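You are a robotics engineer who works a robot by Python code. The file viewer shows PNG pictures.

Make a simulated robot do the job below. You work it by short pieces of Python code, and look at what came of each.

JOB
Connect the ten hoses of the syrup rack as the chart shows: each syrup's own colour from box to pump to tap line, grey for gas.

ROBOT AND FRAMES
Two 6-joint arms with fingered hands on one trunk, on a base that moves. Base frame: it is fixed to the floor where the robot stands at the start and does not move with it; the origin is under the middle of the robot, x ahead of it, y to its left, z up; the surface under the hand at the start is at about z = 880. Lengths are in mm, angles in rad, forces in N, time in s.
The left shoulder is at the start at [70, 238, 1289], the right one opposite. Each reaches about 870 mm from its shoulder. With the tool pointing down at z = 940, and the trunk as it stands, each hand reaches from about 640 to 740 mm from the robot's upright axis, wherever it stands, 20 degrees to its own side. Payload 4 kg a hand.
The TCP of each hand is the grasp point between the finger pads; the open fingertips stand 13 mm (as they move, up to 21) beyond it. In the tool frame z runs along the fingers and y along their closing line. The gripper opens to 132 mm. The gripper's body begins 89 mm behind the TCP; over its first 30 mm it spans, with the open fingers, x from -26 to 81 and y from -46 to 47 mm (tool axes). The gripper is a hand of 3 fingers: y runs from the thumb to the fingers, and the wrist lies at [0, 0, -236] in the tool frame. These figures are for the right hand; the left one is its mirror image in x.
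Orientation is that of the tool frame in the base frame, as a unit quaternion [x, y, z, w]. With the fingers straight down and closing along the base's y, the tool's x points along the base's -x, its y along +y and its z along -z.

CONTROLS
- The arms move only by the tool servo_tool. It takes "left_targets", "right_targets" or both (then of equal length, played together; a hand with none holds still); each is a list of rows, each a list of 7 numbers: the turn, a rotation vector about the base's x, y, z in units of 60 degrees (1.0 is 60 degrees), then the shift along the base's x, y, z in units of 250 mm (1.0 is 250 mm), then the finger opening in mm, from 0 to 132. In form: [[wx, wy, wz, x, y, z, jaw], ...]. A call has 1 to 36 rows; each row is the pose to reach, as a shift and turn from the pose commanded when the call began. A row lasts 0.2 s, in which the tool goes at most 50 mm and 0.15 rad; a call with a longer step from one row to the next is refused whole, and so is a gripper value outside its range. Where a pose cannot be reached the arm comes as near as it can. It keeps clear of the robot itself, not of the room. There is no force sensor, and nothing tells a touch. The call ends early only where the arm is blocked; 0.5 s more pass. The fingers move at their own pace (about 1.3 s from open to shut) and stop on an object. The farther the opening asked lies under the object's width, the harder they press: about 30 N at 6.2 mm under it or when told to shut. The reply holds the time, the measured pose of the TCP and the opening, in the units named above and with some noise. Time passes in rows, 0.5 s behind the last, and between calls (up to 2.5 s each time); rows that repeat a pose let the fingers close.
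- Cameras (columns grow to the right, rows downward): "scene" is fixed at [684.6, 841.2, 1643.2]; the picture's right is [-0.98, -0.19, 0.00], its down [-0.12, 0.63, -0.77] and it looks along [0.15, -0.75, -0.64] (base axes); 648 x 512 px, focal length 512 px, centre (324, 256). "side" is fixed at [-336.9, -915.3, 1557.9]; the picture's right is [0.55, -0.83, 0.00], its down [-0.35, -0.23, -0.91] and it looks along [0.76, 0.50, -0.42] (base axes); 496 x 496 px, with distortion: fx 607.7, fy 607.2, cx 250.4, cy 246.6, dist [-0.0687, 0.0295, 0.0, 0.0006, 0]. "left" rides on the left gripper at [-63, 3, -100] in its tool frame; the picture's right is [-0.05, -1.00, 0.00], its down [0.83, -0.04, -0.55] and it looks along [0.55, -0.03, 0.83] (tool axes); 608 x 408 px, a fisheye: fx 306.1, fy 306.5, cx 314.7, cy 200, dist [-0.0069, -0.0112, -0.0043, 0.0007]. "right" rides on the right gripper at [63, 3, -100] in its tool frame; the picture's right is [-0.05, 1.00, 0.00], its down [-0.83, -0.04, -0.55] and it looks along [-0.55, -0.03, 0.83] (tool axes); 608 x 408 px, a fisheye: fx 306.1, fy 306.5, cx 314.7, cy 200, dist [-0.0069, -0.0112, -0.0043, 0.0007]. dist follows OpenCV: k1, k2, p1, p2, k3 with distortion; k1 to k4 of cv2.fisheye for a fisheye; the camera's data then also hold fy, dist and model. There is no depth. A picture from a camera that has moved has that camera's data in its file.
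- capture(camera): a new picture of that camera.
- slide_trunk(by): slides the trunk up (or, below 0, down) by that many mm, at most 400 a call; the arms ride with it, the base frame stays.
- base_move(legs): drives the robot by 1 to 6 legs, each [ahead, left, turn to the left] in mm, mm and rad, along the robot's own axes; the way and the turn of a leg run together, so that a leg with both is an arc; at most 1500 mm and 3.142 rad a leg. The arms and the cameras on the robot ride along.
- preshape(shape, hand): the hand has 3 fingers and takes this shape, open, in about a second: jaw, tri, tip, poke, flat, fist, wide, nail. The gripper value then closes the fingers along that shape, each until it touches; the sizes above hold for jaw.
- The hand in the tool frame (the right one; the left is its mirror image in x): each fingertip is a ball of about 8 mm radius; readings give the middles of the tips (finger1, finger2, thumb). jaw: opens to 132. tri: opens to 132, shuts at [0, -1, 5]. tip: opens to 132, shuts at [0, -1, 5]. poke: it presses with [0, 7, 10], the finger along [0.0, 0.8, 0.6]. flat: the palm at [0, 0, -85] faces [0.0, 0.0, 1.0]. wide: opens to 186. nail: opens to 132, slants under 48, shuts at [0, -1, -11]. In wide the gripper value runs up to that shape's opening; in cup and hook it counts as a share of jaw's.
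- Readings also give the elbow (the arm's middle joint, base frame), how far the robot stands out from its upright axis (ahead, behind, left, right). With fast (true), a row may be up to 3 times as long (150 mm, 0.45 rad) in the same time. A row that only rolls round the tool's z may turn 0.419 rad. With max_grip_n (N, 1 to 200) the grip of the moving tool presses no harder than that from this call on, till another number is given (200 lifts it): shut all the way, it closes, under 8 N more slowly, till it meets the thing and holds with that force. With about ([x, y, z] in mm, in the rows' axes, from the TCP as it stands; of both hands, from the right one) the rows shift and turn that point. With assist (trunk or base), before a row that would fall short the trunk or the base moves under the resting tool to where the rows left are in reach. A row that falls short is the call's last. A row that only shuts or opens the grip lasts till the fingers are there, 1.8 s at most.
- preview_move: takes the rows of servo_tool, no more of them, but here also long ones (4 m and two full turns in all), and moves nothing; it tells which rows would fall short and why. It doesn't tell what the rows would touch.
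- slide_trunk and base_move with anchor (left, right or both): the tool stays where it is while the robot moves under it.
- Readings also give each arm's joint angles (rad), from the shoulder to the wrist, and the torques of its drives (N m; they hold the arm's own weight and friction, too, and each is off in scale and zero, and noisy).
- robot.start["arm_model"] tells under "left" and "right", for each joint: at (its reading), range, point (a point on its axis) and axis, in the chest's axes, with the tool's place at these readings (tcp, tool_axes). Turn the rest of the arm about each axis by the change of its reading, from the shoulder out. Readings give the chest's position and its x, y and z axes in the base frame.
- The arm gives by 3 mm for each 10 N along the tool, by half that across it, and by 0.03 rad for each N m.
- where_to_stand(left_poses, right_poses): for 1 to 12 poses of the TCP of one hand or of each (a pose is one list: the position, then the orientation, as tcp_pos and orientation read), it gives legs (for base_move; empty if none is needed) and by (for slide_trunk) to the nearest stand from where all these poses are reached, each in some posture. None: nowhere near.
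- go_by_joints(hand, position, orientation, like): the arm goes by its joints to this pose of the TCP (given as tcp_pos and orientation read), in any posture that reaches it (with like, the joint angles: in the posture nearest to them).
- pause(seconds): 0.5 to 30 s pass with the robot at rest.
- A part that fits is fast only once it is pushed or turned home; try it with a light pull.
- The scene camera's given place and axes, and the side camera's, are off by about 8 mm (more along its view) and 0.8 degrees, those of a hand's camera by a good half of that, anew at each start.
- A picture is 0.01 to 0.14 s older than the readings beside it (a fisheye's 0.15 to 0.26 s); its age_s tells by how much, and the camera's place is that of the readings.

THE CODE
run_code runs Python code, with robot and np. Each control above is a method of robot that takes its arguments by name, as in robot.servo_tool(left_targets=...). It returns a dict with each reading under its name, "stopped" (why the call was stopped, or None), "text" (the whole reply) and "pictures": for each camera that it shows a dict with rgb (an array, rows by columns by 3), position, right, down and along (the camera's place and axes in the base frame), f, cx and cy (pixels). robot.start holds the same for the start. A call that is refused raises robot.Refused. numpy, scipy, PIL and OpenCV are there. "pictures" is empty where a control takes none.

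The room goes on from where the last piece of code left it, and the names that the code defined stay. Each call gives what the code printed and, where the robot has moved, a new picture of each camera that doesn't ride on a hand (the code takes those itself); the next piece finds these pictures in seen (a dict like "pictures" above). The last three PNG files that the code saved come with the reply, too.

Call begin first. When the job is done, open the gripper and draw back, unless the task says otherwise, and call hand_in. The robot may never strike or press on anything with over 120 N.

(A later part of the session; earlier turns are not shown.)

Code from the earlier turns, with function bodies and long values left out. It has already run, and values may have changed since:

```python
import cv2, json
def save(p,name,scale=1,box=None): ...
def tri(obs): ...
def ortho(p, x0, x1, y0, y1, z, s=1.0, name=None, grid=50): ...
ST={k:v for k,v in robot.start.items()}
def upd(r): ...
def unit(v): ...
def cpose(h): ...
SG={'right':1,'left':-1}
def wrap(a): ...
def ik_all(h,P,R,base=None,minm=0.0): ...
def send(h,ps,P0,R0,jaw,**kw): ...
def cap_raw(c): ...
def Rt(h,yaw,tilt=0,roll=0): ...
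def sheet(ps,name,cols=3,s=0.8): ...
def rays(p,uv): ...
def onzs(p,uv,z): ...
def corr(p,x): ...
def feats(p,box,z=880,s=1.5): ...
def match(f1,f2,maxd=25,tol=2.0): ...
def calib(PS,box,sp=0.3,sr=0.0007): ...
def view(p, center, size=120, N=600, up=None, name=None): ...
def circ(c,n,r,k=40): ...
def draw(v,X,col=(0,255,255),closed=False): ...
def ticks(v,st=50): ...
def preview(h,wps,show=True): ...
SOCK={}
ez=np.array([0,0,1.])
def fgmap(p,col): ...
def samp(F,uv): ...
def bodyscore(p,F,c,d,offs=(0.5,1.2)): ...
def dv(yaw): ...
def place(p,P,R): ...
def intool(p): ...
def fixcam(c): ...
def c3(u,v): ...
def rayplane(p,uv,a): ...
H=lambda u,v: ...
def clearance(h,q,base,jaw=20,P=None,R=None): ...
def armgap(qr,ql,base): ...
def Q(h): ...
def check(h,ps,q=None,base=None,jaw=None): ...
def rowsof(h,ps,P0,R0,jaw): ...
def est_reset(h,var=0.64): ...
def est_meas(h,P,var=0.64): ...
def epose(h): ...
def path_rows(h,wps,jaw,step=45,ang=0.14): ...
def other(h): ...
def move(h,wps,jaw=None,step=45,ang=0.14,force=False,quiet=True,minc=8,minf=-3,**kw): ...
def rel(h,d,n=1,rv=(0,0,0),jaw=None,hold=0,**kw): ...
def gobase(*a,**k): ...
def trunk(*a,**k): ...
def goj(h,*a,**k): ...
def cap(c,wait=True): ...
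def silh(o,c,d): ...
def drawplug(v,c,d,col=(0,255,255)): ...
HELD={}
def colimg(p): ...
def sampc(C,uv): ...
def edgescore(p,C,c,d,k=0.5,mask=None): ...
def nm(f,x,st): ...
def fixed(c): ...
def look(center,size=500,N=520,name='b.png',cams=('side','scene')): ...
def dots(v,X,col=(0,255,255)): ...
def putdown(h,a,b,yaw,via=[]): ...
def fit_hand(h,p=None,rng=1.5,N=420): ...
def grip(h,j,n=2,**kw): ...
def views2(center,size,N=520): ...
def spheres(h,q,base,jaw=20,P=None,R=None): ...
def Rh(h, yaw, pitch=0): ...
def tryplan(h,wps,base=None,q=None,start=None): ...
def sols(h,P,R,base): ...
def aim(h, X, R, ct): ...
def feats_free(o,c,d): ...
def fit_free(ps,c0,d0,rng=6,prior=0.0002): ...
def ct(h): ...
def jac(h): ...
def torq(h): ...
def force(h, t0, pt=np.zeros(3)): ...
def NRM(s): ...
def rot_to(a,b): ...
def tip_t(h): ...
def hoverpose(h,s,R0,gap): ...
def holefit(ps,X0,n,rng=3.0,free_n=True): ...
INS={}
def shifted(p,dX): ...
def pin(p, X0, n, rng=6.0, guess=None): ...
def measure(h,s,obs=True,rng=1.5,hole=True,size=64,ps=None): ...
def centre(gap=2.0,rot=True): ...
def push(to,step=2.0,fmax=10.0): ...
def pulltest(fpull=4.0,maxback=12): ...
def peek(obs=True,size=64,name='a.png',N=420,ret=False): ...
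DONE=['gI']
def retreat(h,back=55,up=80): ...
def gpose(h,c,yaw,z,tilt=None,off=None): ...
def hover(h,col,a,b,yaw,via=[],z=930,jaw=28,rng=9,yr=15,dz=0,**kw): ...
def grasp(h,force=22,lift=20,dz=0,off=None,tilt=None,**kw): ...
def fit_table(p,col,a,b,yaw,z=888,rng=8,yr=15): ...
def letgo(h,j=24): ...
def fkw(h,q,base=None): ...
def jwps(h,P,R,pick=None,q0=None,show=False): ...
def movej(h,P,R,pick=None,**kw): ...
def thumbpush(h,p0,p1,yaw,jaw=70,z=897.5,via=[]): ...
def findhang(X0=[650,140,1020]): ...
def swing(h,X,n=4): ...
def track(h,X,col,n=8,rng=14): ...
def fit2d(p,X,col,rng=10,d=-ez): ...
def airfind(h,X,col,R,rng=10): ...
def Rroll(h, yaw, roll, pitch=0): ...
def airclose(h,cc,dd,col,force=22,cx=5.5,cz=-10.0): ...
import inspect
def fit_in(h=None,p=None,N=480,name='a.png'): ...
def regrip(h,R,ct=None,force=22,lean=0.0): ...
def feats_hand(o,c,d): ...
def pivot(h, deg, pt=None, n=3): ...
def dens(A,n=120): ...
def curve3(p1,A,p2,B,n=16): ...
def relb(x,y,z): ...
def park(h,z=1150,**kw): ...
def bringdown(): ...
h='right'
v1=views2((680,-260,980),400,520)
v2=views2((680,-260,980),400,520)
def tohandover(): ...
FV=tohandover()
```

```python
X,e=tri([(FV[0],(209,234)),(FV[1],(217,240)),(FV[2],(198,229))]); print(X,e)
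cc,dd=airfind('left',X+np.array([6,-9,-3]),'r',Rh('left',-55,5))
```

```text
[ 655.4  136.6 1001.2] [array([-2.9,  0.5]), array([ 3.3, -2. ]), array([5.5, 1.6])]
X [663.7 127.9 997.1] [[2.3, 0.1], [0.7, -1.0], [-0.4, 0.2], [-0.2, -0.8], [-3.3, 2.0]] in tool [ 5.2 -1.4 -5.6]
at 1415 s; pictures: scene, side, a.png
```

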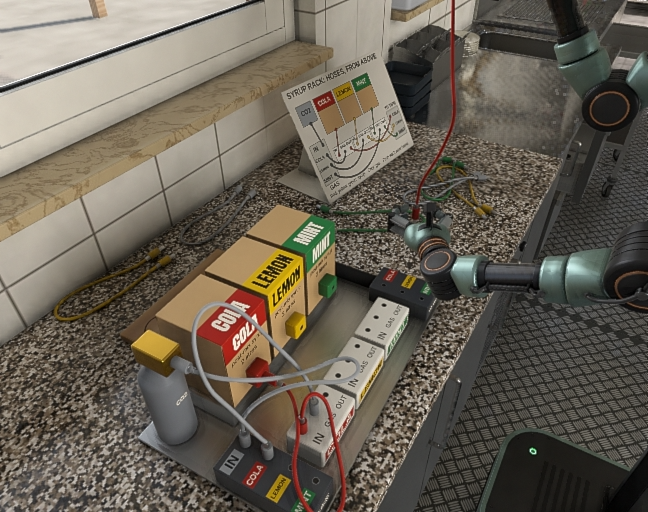

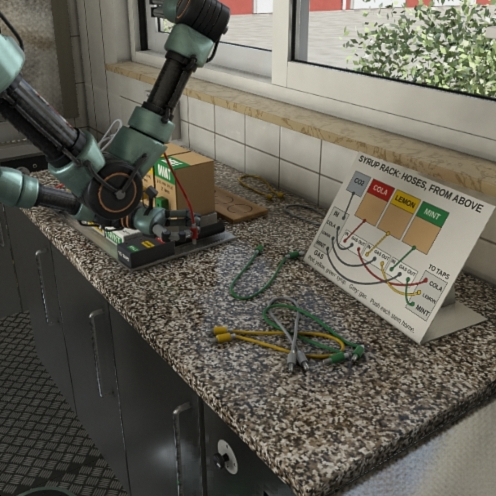

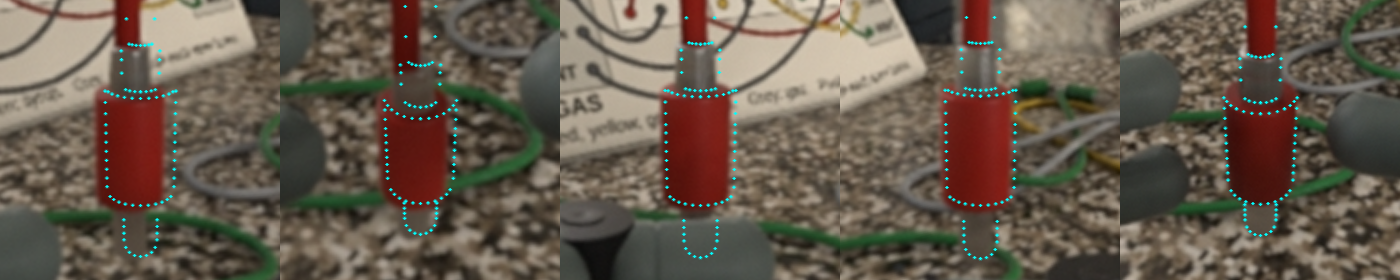

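```python
airclose('left',cc,dd,'r',cx=7.0,cz=-10.3)
import shutil; shutil.copy('b.png','c.png')
if ST['left_finger_gap']>5: bringdown()
```

```text
left held c [ 8.1 -1.7 -9.6] yaw -3.7 pitch 9.0 shift [ 1.2  0.1  3.8 -4.2] score 0.53 y [11.3, 12.9, -15.4]
left held c [ 8.8 -1.5 -9.4] yaw -3.2 pitch 9.8 shift [ 0.6 -0.2 -0.5 -0.8] score 0.51 y [9.8, 12.2, -14.8]
left held c [ 9.  -1.2 -9.3] yaw -3.3 pitch 10.3 shift [ 0.2 -0.3  0.1 -0.5] score 0.54 y [9.8, 12.2, -14.8]
right held c [-5.7 -3.  -9.1] yaw -3.9 pitch -0.8 shift [-0.4 -1.3 -2.5  1.4] score 0.46 y [8.3, 11.7, -13.5]
at 1433 s; pictures: scene, side, c.png, a.png, b.png
```

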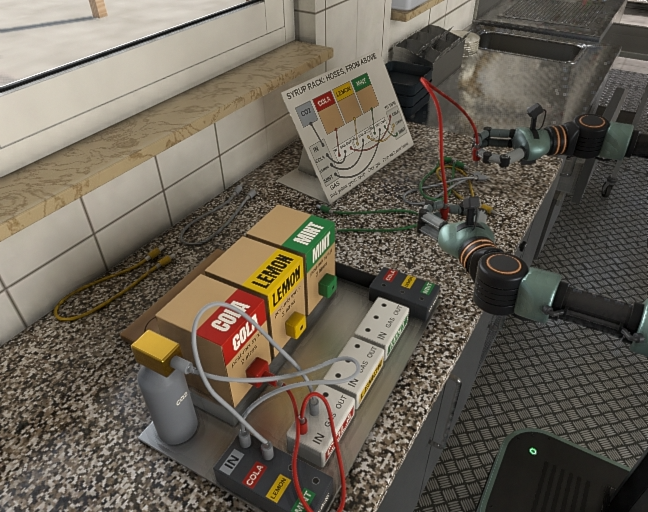

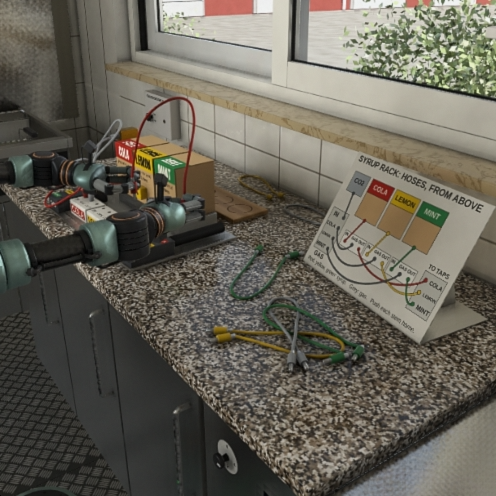

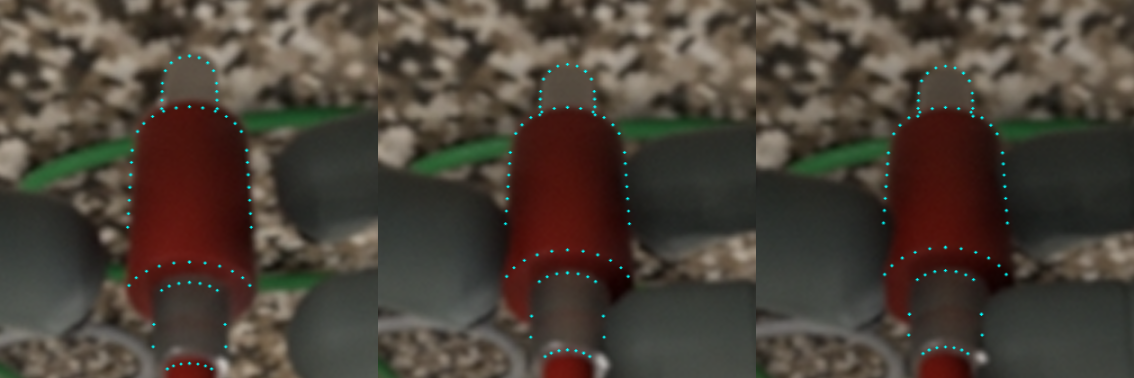

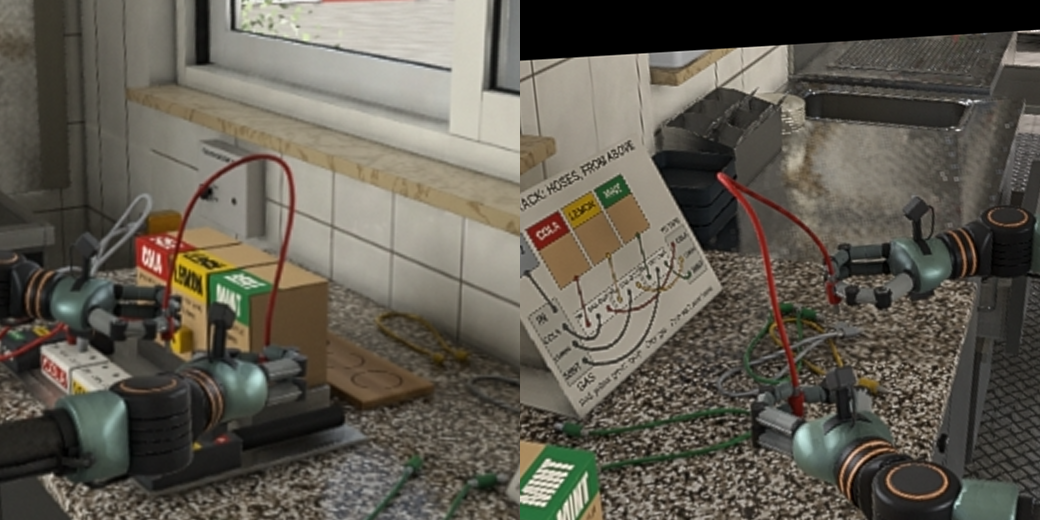

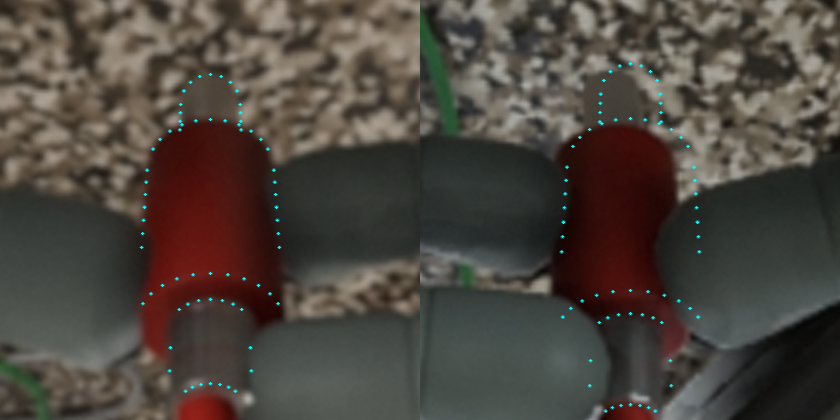

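```python
src=inspect.getsource(fit_hand).replace("+0.001*x[0]**2","+0.012*(piv[1]+x[1]*sd[1]+1.0)**2+0.001*x[0]**2")
exec(src)
HELD['right']=(np.array([-6.3,-1.3,-8.9]),unit(np.array([-1,-0.02,0.02])),'r')
def carry(b,a=70):
    move('left',[((560,220,1140),Rh('left',-50,5))],step=25); move('right',[((560,0,1110),Rh('right',40,5))],step=25)
    gobase(a,b,0)
def approach(s,yaw=33,h='right'):
    v=fit_hand(h); PH,RH=hoverpose(h,s,Rh(h,yaw,5),12); print(PH,RH[:,2]*100)
    move(h,[(PH+[-10,-110,25],RH),(PH+[2,-70,3],RH)],step=15); move(h,[(PH,RH)],step=8)
    v=fit_hand(h); measure(h,s,obs=False); return v
carry(600)
move('right',[((590,440,1020),Rh('right',35,3))],step=20)
move('left',[((500,640,1120),Rh('left',-55,5))],step=20)
gobase(70,680,0,anchor='right')
v=approach('cO')
pl=cap('left'); sheet([cv2.resize(v['rgb'],(480,480)),view(pl,SOCK['cO']+[0,0,20],140,480,up=ez),view(fixed('scene'),SOCK['cO']+[0,0,90],460,480,up=ez)],'b.png',3,0.9)
```

```text
base [ 77.6 600.6] -0.012 1488
base [ 65.3 677.1] 0.002 1490
right held c [-5.3 -1.4 -8.9] yaw -1.3 pitch 1.3 shift [-1.  -0.1 -0.2 -0.1] score 0.5 y [8.3, 11.7, -13.5]
[628.2 591.1 980.7] [83.9 54.3 -2.2]
right held c [-5.1 -1.3 -8.8] yaw -1.0 pitch 3.0 shift [-0.3  0.   0.3 -1.8] score 0.46 y [8.3, 11.7, -13.5]
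pins [([0.6, -0.8, 0.1], np.float64(1.02))]
tip-hole [ 1.9  0.1 12.2] axis err deg [1.7 0.8 0. ] c_t [-5.1 -1.3 -8.8] d_t [-99.8  -1.8   5.3]
at 1452 s; pictures: scene, side, a.png, b.png
```

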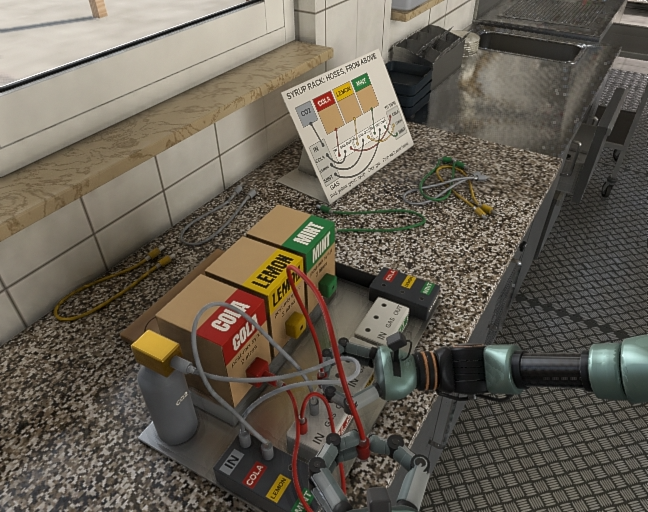

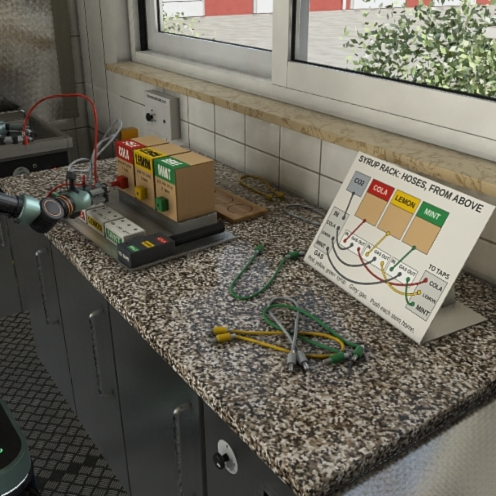

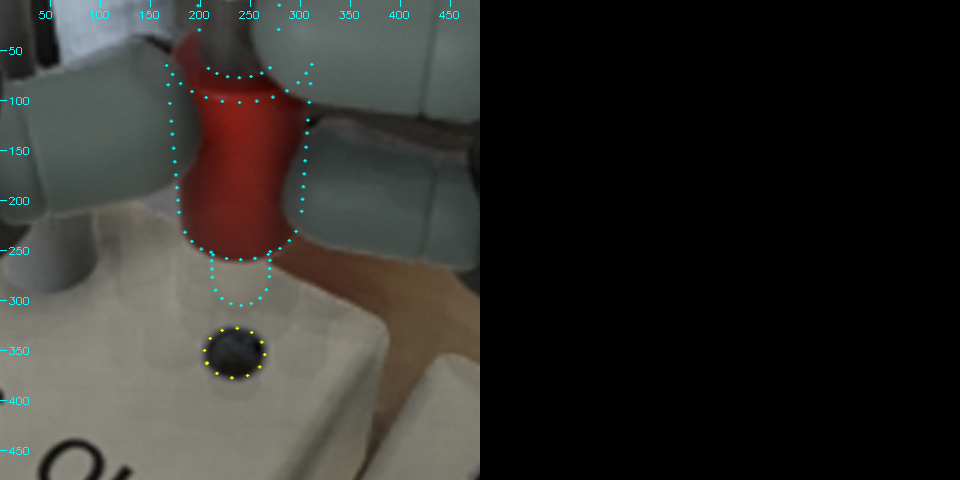

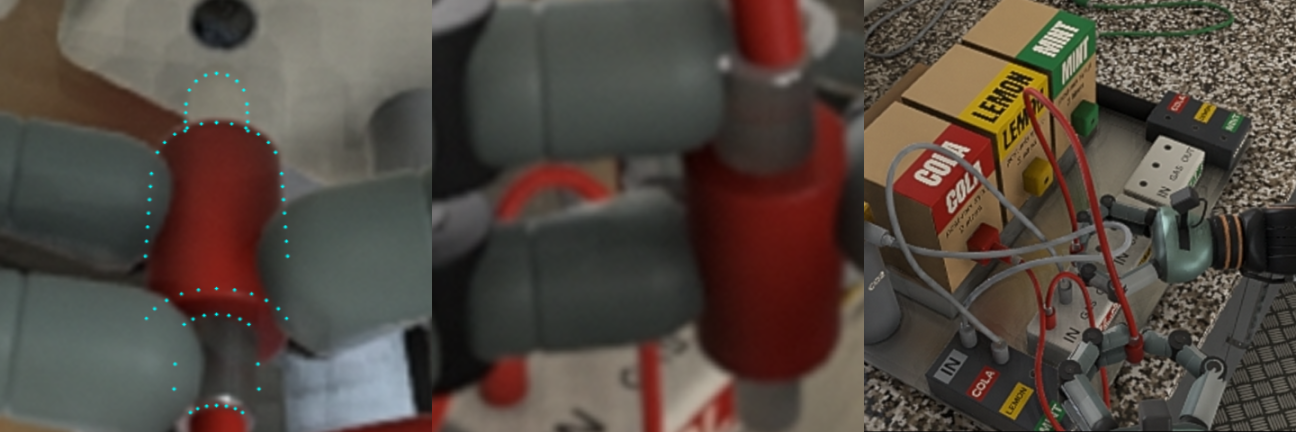

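```python
def slide_ray(h,cx):
    c,d,col=HELD[h]; u=c-np.array([63.*SG[h],3,-100]); c=c+u*((cx-c[0])/u[0]); HELD[h]=(c,d,col); print('c_t',c)
slide_ray(h,-7.0)
measure(h,'cO',obs=False)
centre(3)
push(12,1.5,8)
fit_in();
```

```text
c_t [-7.  -1.4 -6.2]
pins [([0.5, -0.9, -0.0], np.float64(1.01))]
tip-hole [ 3.9  1.5 10.1] axis err deg [1.7 0.8 0. ] c_t [-7.  -1.4 -6.2] d_t [-99.8  -1.8   5.3]
-1.5/-3.0 F-0.2 lat[0, 0, 0] | 0.0/-0.2 F0.7 lat[-1, -1, 0] | 1.5/1.1 F1.5 lat[-1, 0, 0] | 3.0/1.9 F1.9 lat[-2, -1, 0] | 4.5/2.0 F3.2 lat[0, -1, 0] | 6.0/2.4 F4.9 lat[1, 0, 0] | 7.5/5.9 F4.8 lat[1, 0, 0] | 9.0/7.0 F4.4 lat[0, -1, 0] | 10.5/7.2 F6.3 lat[0, -1, 0] | 12.0/7.4 F8.8 lat[2, 0, 0]
depth 8.3 lean away 0.9 left -0.4 off 0.1 -0.5 score 0.53 c_t [-6.6 -1.9 -6.4] d_t [-99.9  -3.    3.3]
at 1459 s; pictures: scene, side, a.png
```

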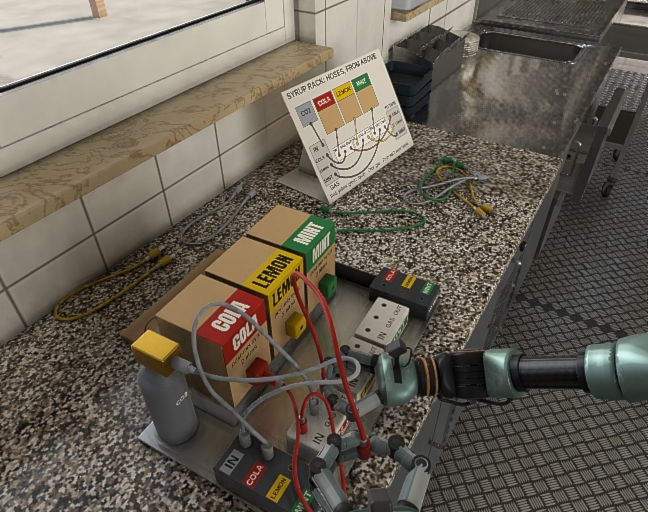

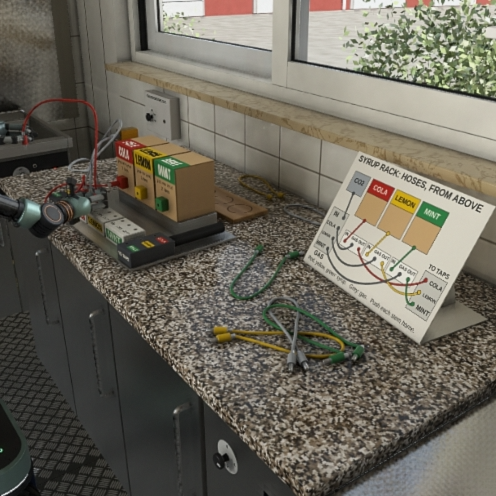

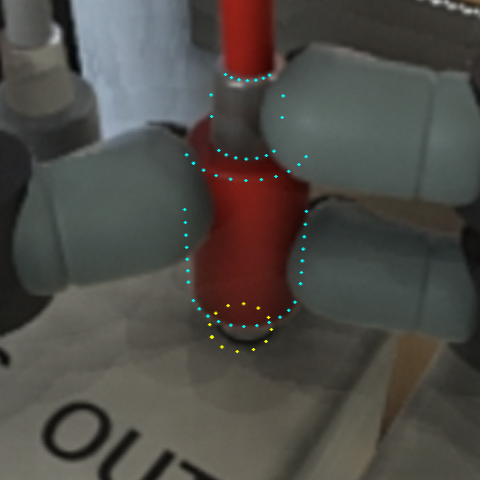

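```python
grip(h,0,max_grip_n=6); fit_in(name=None); rel(h,[0,0,2.0])
regrip(h,Rh(h,33,6),ct=(-8.5,-1,-10))
```

```text
depth 8.1 lean away 1.0 left -0.2 off 0.1 -0.4 score 0.54 c_t [-6.5 -2.1 -5.7] d_t [-99.9  -2.7   3.4]
depth 9.2 lean away -0.6 left -0.2 off -0.1 -0.3 score 0.65 c_t [-6.1 -2.5 -5.3] d_t [-99.8  -2.5   6.4]
depth 8.8 lean away -0.6 left 0.0 off -0.1 -0.1 score 0.64 c_t [ -7.8  -0.3 -10.3] d_t [-99.3   0.3  11.7]
depth 10.1 lean away -0.3 left 1.9 off 0.1 0.2 score 0.61 c_t [ -9.2  -1.  -10. ] d_t [-99.3   3.6  11.2]
at 1468 s; pictures: scene, side, a.png
```

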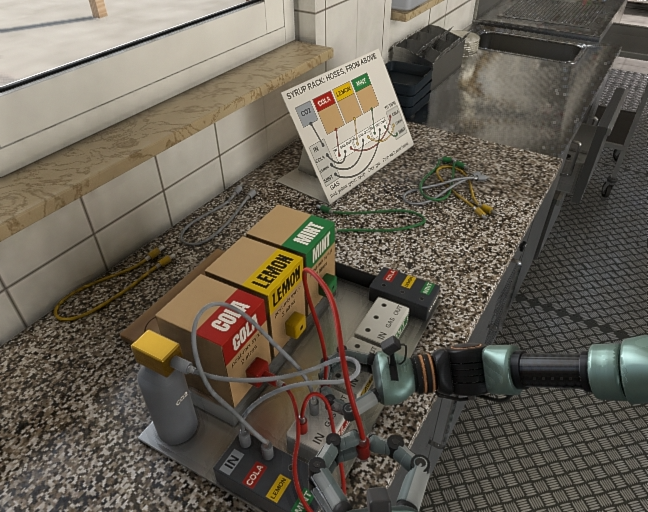

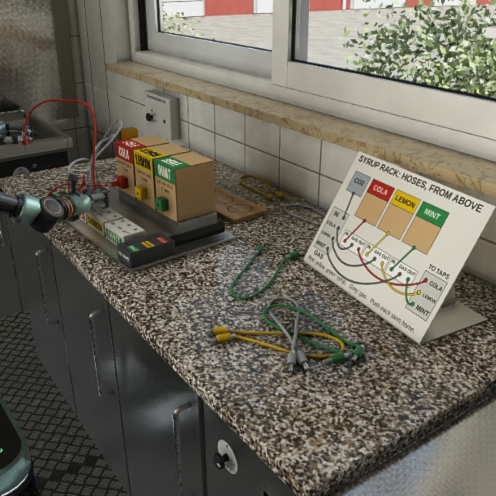

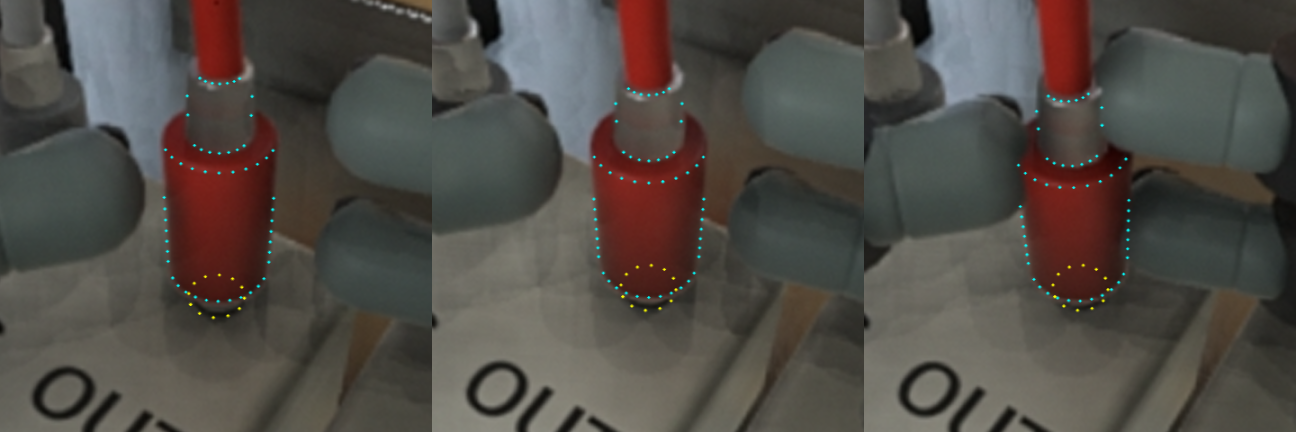

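```python
def home(fmax=20):
    INS['d0']=INS['depth']=9.5; INS['m0']=cpose(INS['h'])[0]
    push(28,1.5,fmax); v1=fit_in(name=None); pulltest(4,18); v2=fit_in(name=None); sheet([v1,v2],'a.png',2,1)
rel(h,cpose(h)[1][:,1]*0.6)
home()
```

```text
11.0/9.7 F4.5 lat[2, 2, 0] | 12.5/9.3 F5.3 lat[1, 0, 0] | 14.0/9.8 F7.4 lat[2, 0, 0] | 15.5/10.6 F9.9 lat[2, 1, 0] | 17.0/11.1 F11.4 lat[3, 1, 0] | 18.5/11.9 F13.1 lat[4, 1, 0] | 20.0/12.3 F15.2 lat[4, 1, 0] | 21.5/15.3 F10.7 lat[2, 1, 0] | 23.0/15.1 F14.0 lat[4, 1, 0] | 24.5/15.3 F16.2 lat[5, 1, 0] | 26.0/15.4 F17.4 lat[4, 1, 0] | 27.5/15.5 F21.4 lat[7, 3, 0]
depth 15.1 lean away -0.1 left 0.8 off 0.1 -0.1 score 0.63 c_t [ -7.1  -1.1 -11.6] d_t [-99.5   1.7   9.8]
pull 25.5/15.5 F17.7 | 23.5/15.3 F12.8 | 21.5/15.2 F10.9 | 19.5/15.1 F6.6 | 17.5/15.0 F4.8 | 16.5/14.9 F2.8 | 15.5/14.8 F1.1 | 14.5/14.7 F-0.9 | 13.5/15.6 F-5.6
depth 16.6 lean away 0.0 left 1.6 off -0.0 0.5 score 0.61 c_t [-9.2 -0.7 -9.9] d_t [-99.4   3.3  10.7]
at 1480 s; pictures: scene, side, a.png
```

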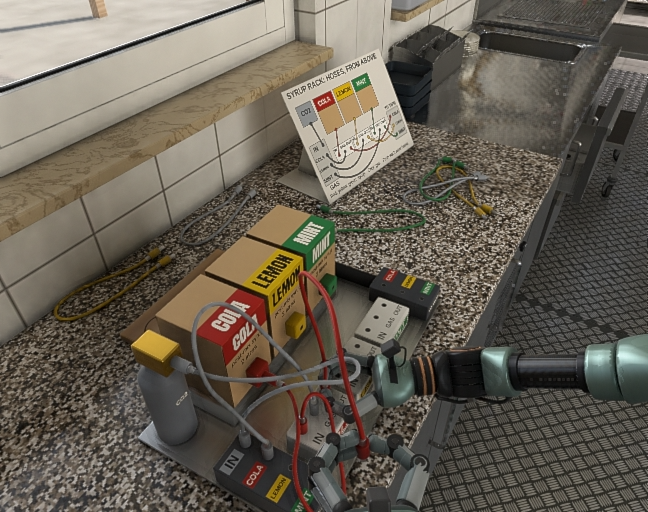

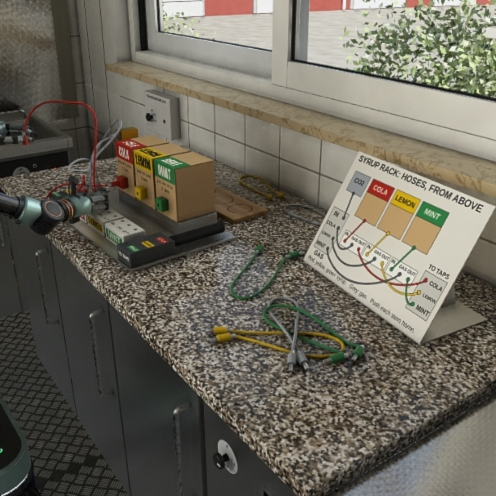

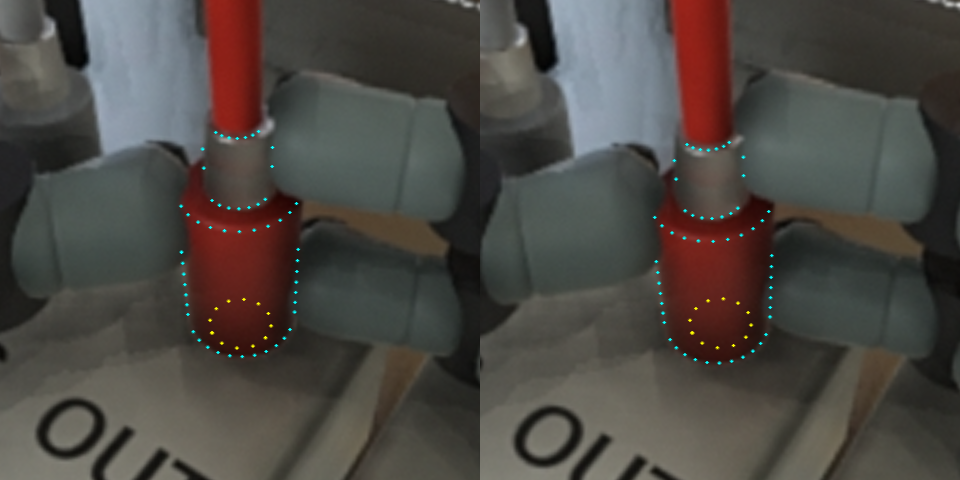

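```python
letgo(h,22); v1=fit_in(name=None); DONE.append('cO'); HELD.pop(h)
retreat(h,back=60,up=5)
P,R=epose(h); move(h,[(P+np.array([-20,-100,15]),Rh(h,35,10))],step=20)
pr=cap(h); va=view(pr,np.array([620,620,960.]),160,480,up=ez)
move(h,[((520,400,1080),Rh(h,42,15))],step=30)
gobase(-40,440,0,anchor='left')
park('right')
move('left',[((500,540,1100),Rh('left',-55,5)),((450,510,1010),Rh('left',-55,5))],step=20)
sheet([v1,va]+views2((560,580,1020),460,480),'a.png',2,1)
```

```text
depth 17.3 lean away 1.0 left 0.0 off -0.3 -0.8 score 0.60 c_t [ -9.8  -1.  -10. ] d_t [-99.6   0.5   9. ]
base [-33.  436.8] -0.002 1489
at 1502 s; pictures: scene, side, a.png
```

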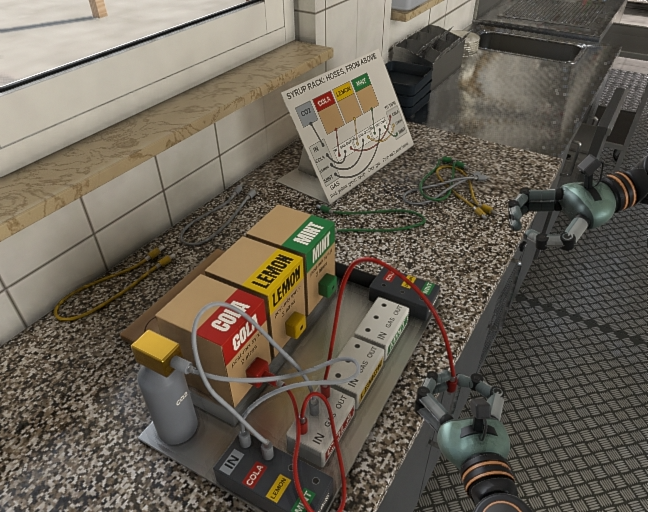

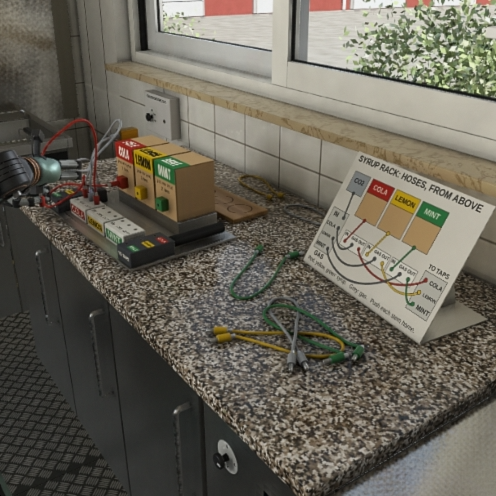

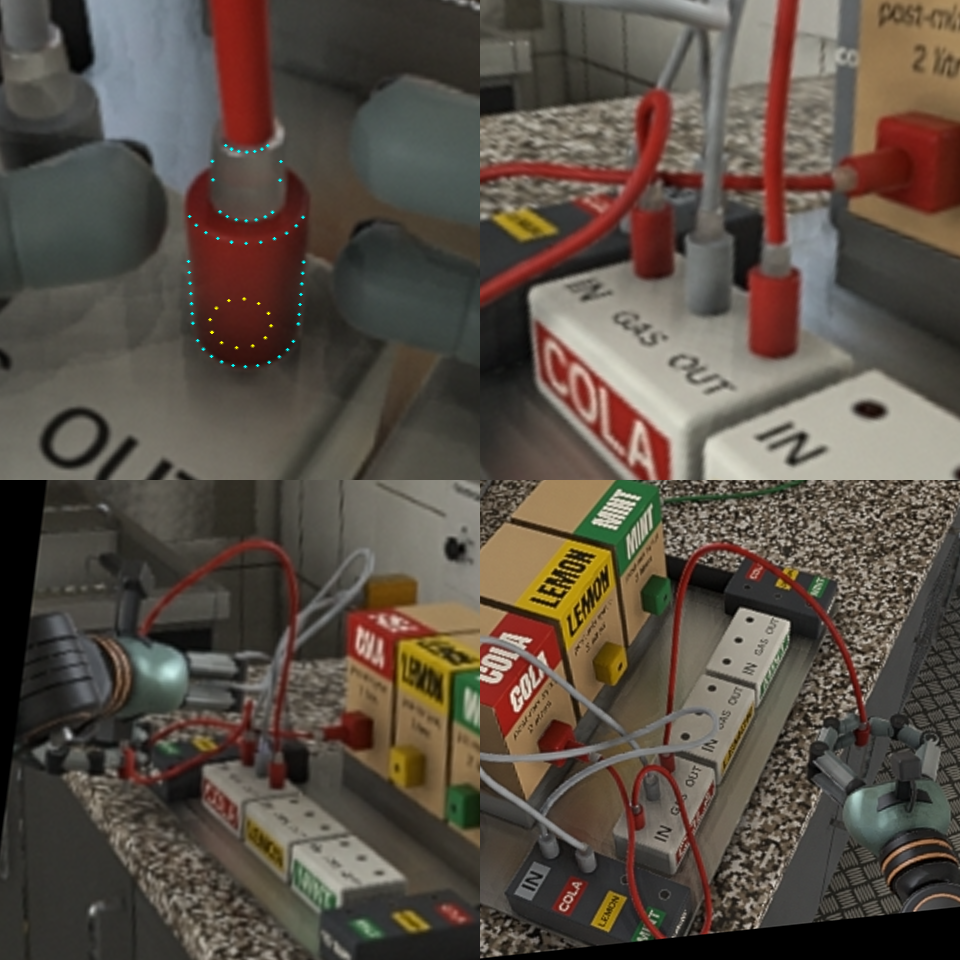

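```python
gobase(-130,450,0)
move('left',[((350,540,960),Rh('left',-50,5))],step=20)
trunk(1330); v1=views2((480,560,900),560,480)
trunk(1180); print(cpose('left')[0],cpose('right')[0])
sheet(v1+views2((480,560,850),640,480),'a.png',2,1); sheet([cap('left'),cap('right')],'b.png',2,1)
```

```text
base [-133.8  449.6] 0.007 1489
trunk 1331
trunk 1177
[347.1 540.5 649.1] [341.9 319.9 839.5]
at 1512 s; pictures: scene, side, a.png, b.png
```

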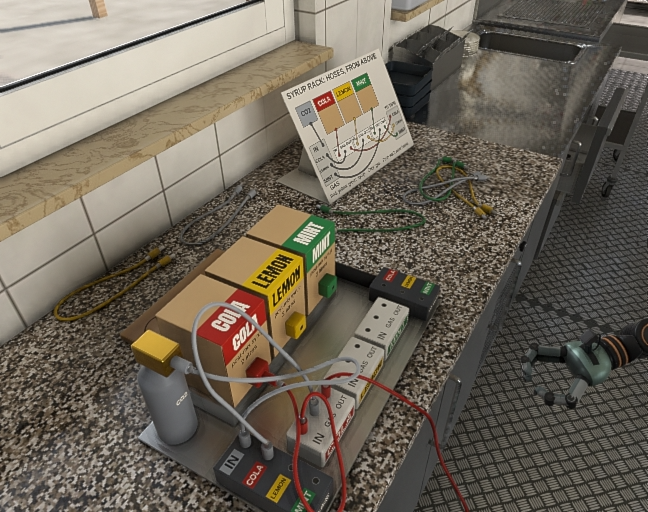

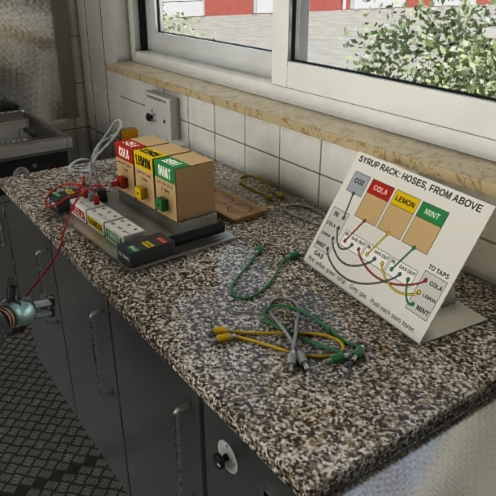

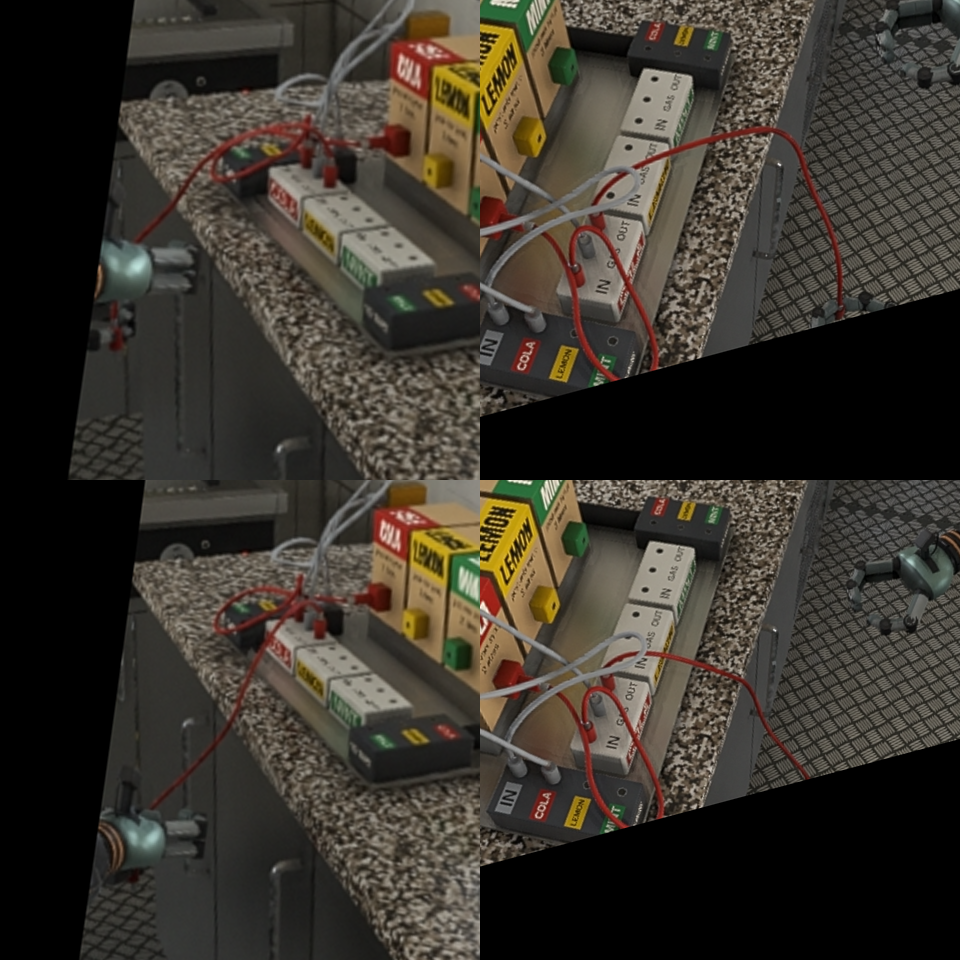

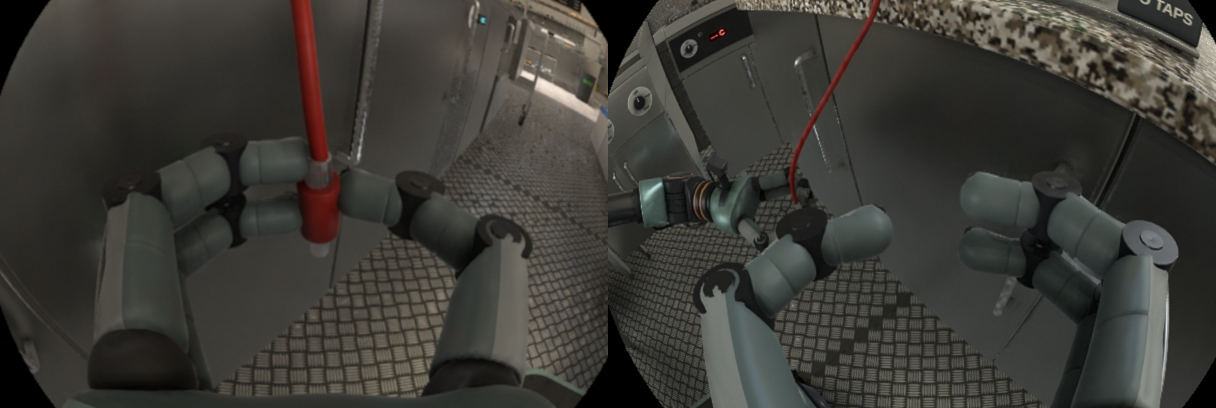

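```python
gobase(-130,560,0,anchor='left')
move('left',[((380,640,670),Rh('left',-50,5)),((405,700,670),Rh('left',-45,5))],step=15); va=views2((480,620,850),560,480); pa=cap('right')
move('left',[((415,650,640),Rh('left',-40,5))],step=10,minf=-12)
grip('left',45,3); HELD.pop('left')
upd(robot.pause(seconds=1))
P,R=epose('left'); move('left',[(P-R[:,2]*90,None)],step=20,minf=-12)
upd(robot.pause(seconds=3))
sheet(va+views2((480,620,850),560,480),'a.png',2,1); sheet([cap('left'),cap('right')],'b.png',2,1)
```

```text
base [-127.6  562.4] -0.006 1179
at 1533 s; pictures: scene, side, a.png, b.png
```

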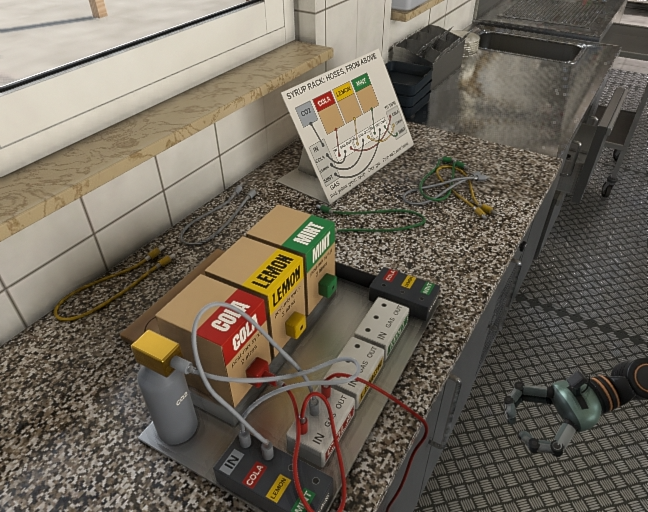

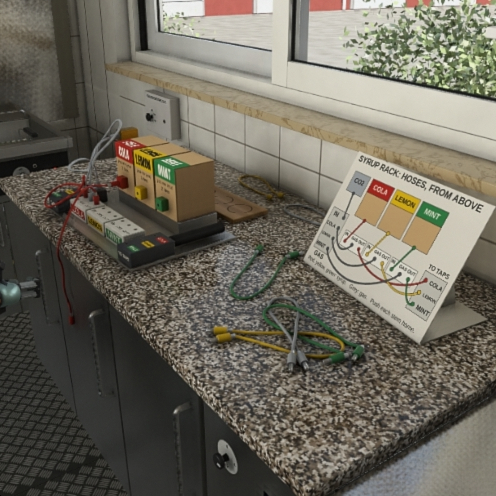

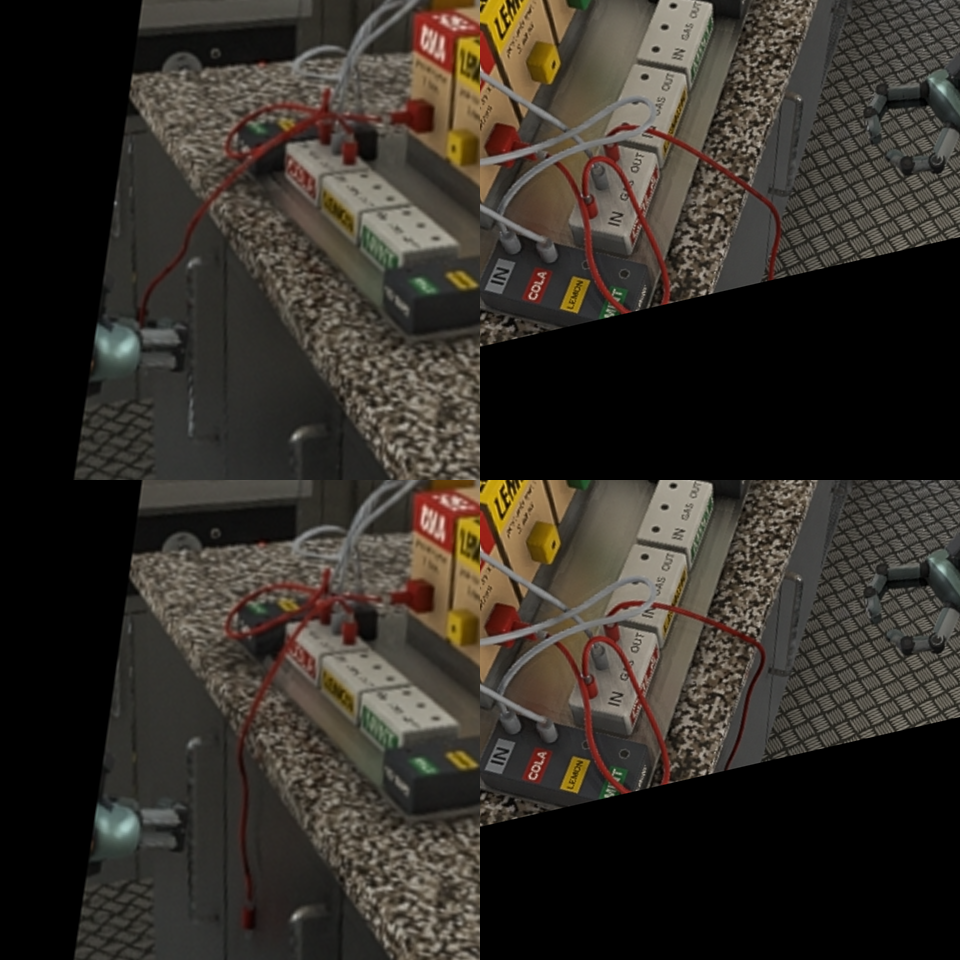

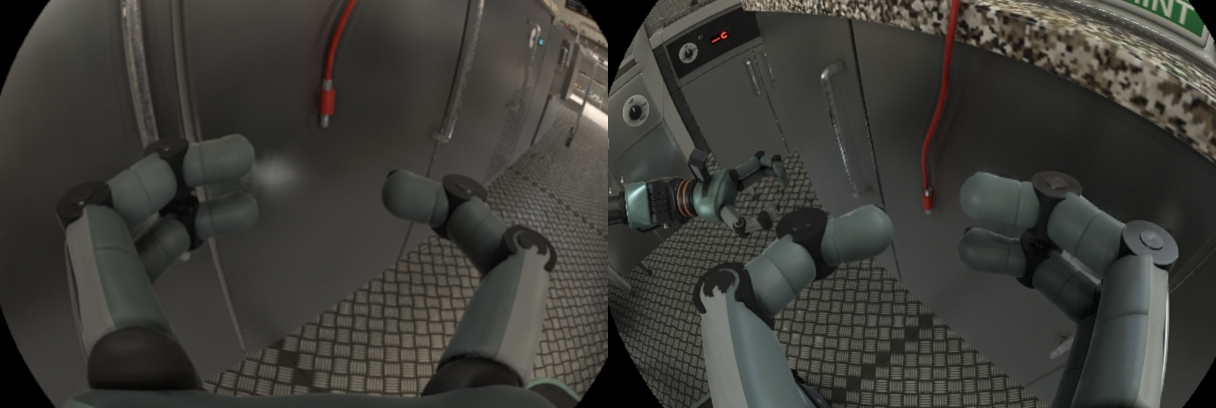

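```python
pl=cap('left'); pr=cap('right')
print('plug',tri([(pl,(328,103)),(pr,(321,199))]))
for uv in[(217,72),(247,192)]: print('handle',rayplane(pr,uv,452))
print('handle2',rayplane(pl,(443,137),452))
move('left',[((340,700,700),Rh('left',-45,10))],step=30)
trunk(1491)
park('left'); 
gobase(130,60,0)
movej('right',np.array([640,-200,1050.]),Rt('right',-5,8),pick=lambda q:q[5]<0,jaw=100)
p=cap('right'); ortho(p,520,880,-400,-40,888,2.6,'a.png',grid=20); save(p,'b.png',1.5)
```

```text
plug (array([492.9, 573.4, 604.3]), [array([-2.6, -2.9]), array([-0.5,  2.8])])
handle [452.  698.9 781.4]
handle [452.  703.7 564.7]
handle2 [452.  356.4 523.7]
trunk 1489
base [123.1  56.8] -0.013 1490
at 1562 s; pictures: scene, side, a.png, b.png
```

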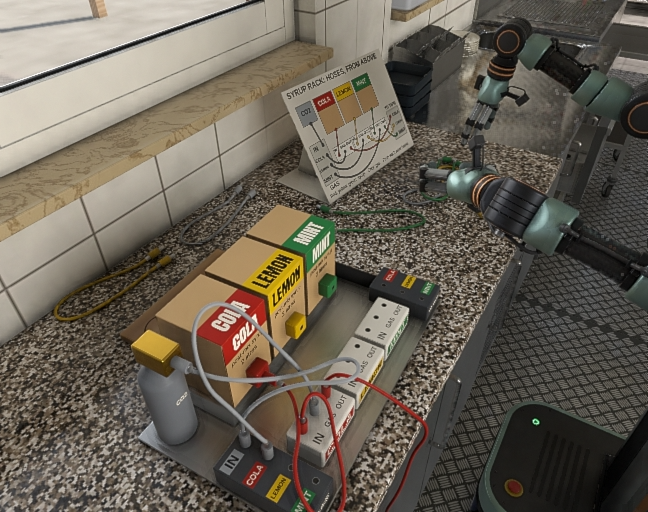

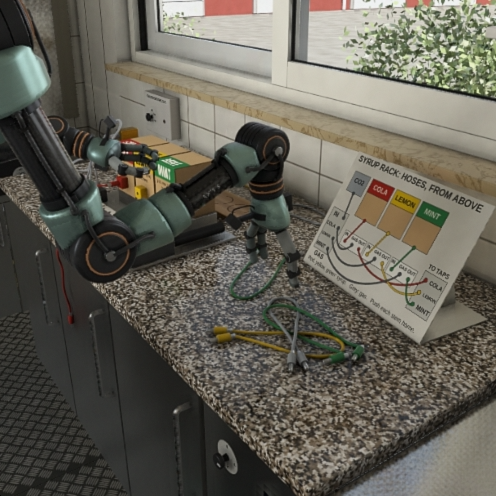

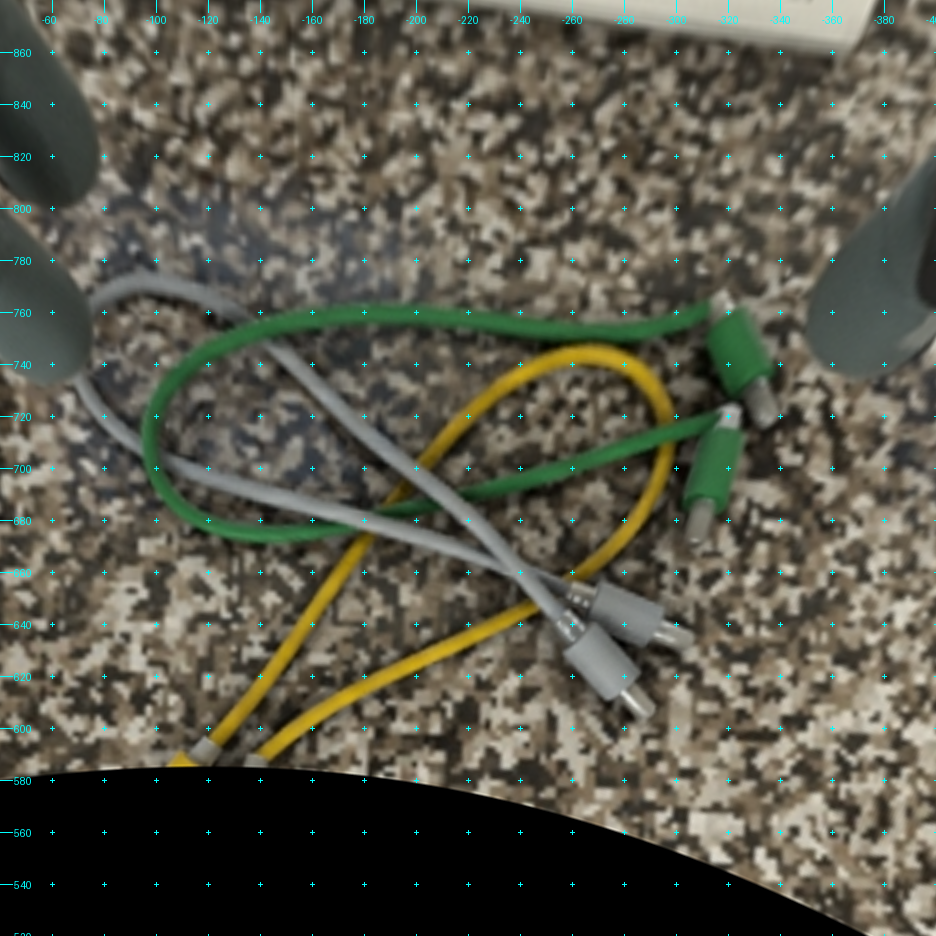

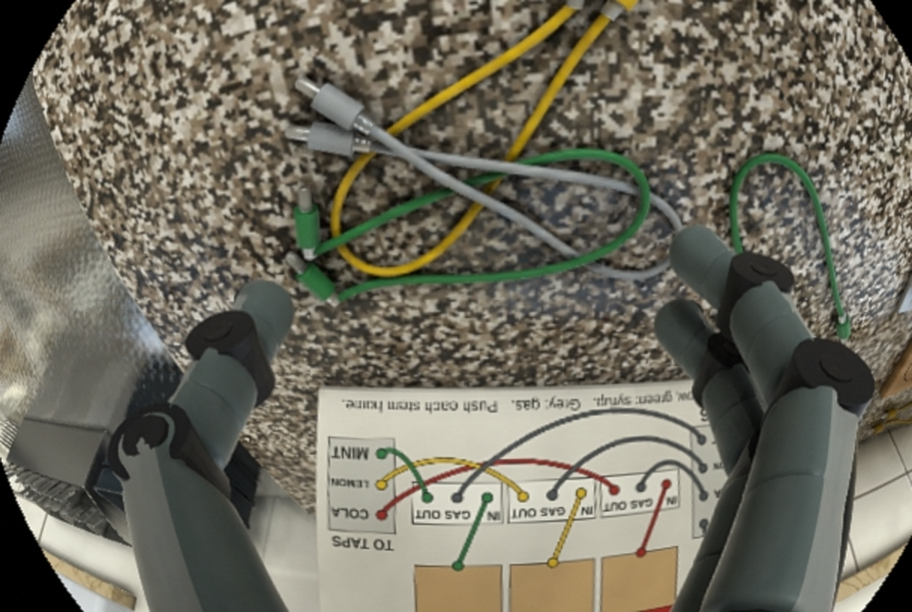

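```python
h='right'
gobase(100,130,0,anchor='right')
W=[((610,-160,1020),Rt(h,-90,2)),((590,-140,1000),Rt(h,-170,0)),((575,-125,985),Rt(h,-225,3))]
move(h,W,jaw=70)
p=cap(h); ortho(p,500,660,-200,-20,888,4,'a.png',grid=20)
```

```text
base [105.9 127.1] -0.004 1489
at 1575 s; pictures: scene, side, a.png
```

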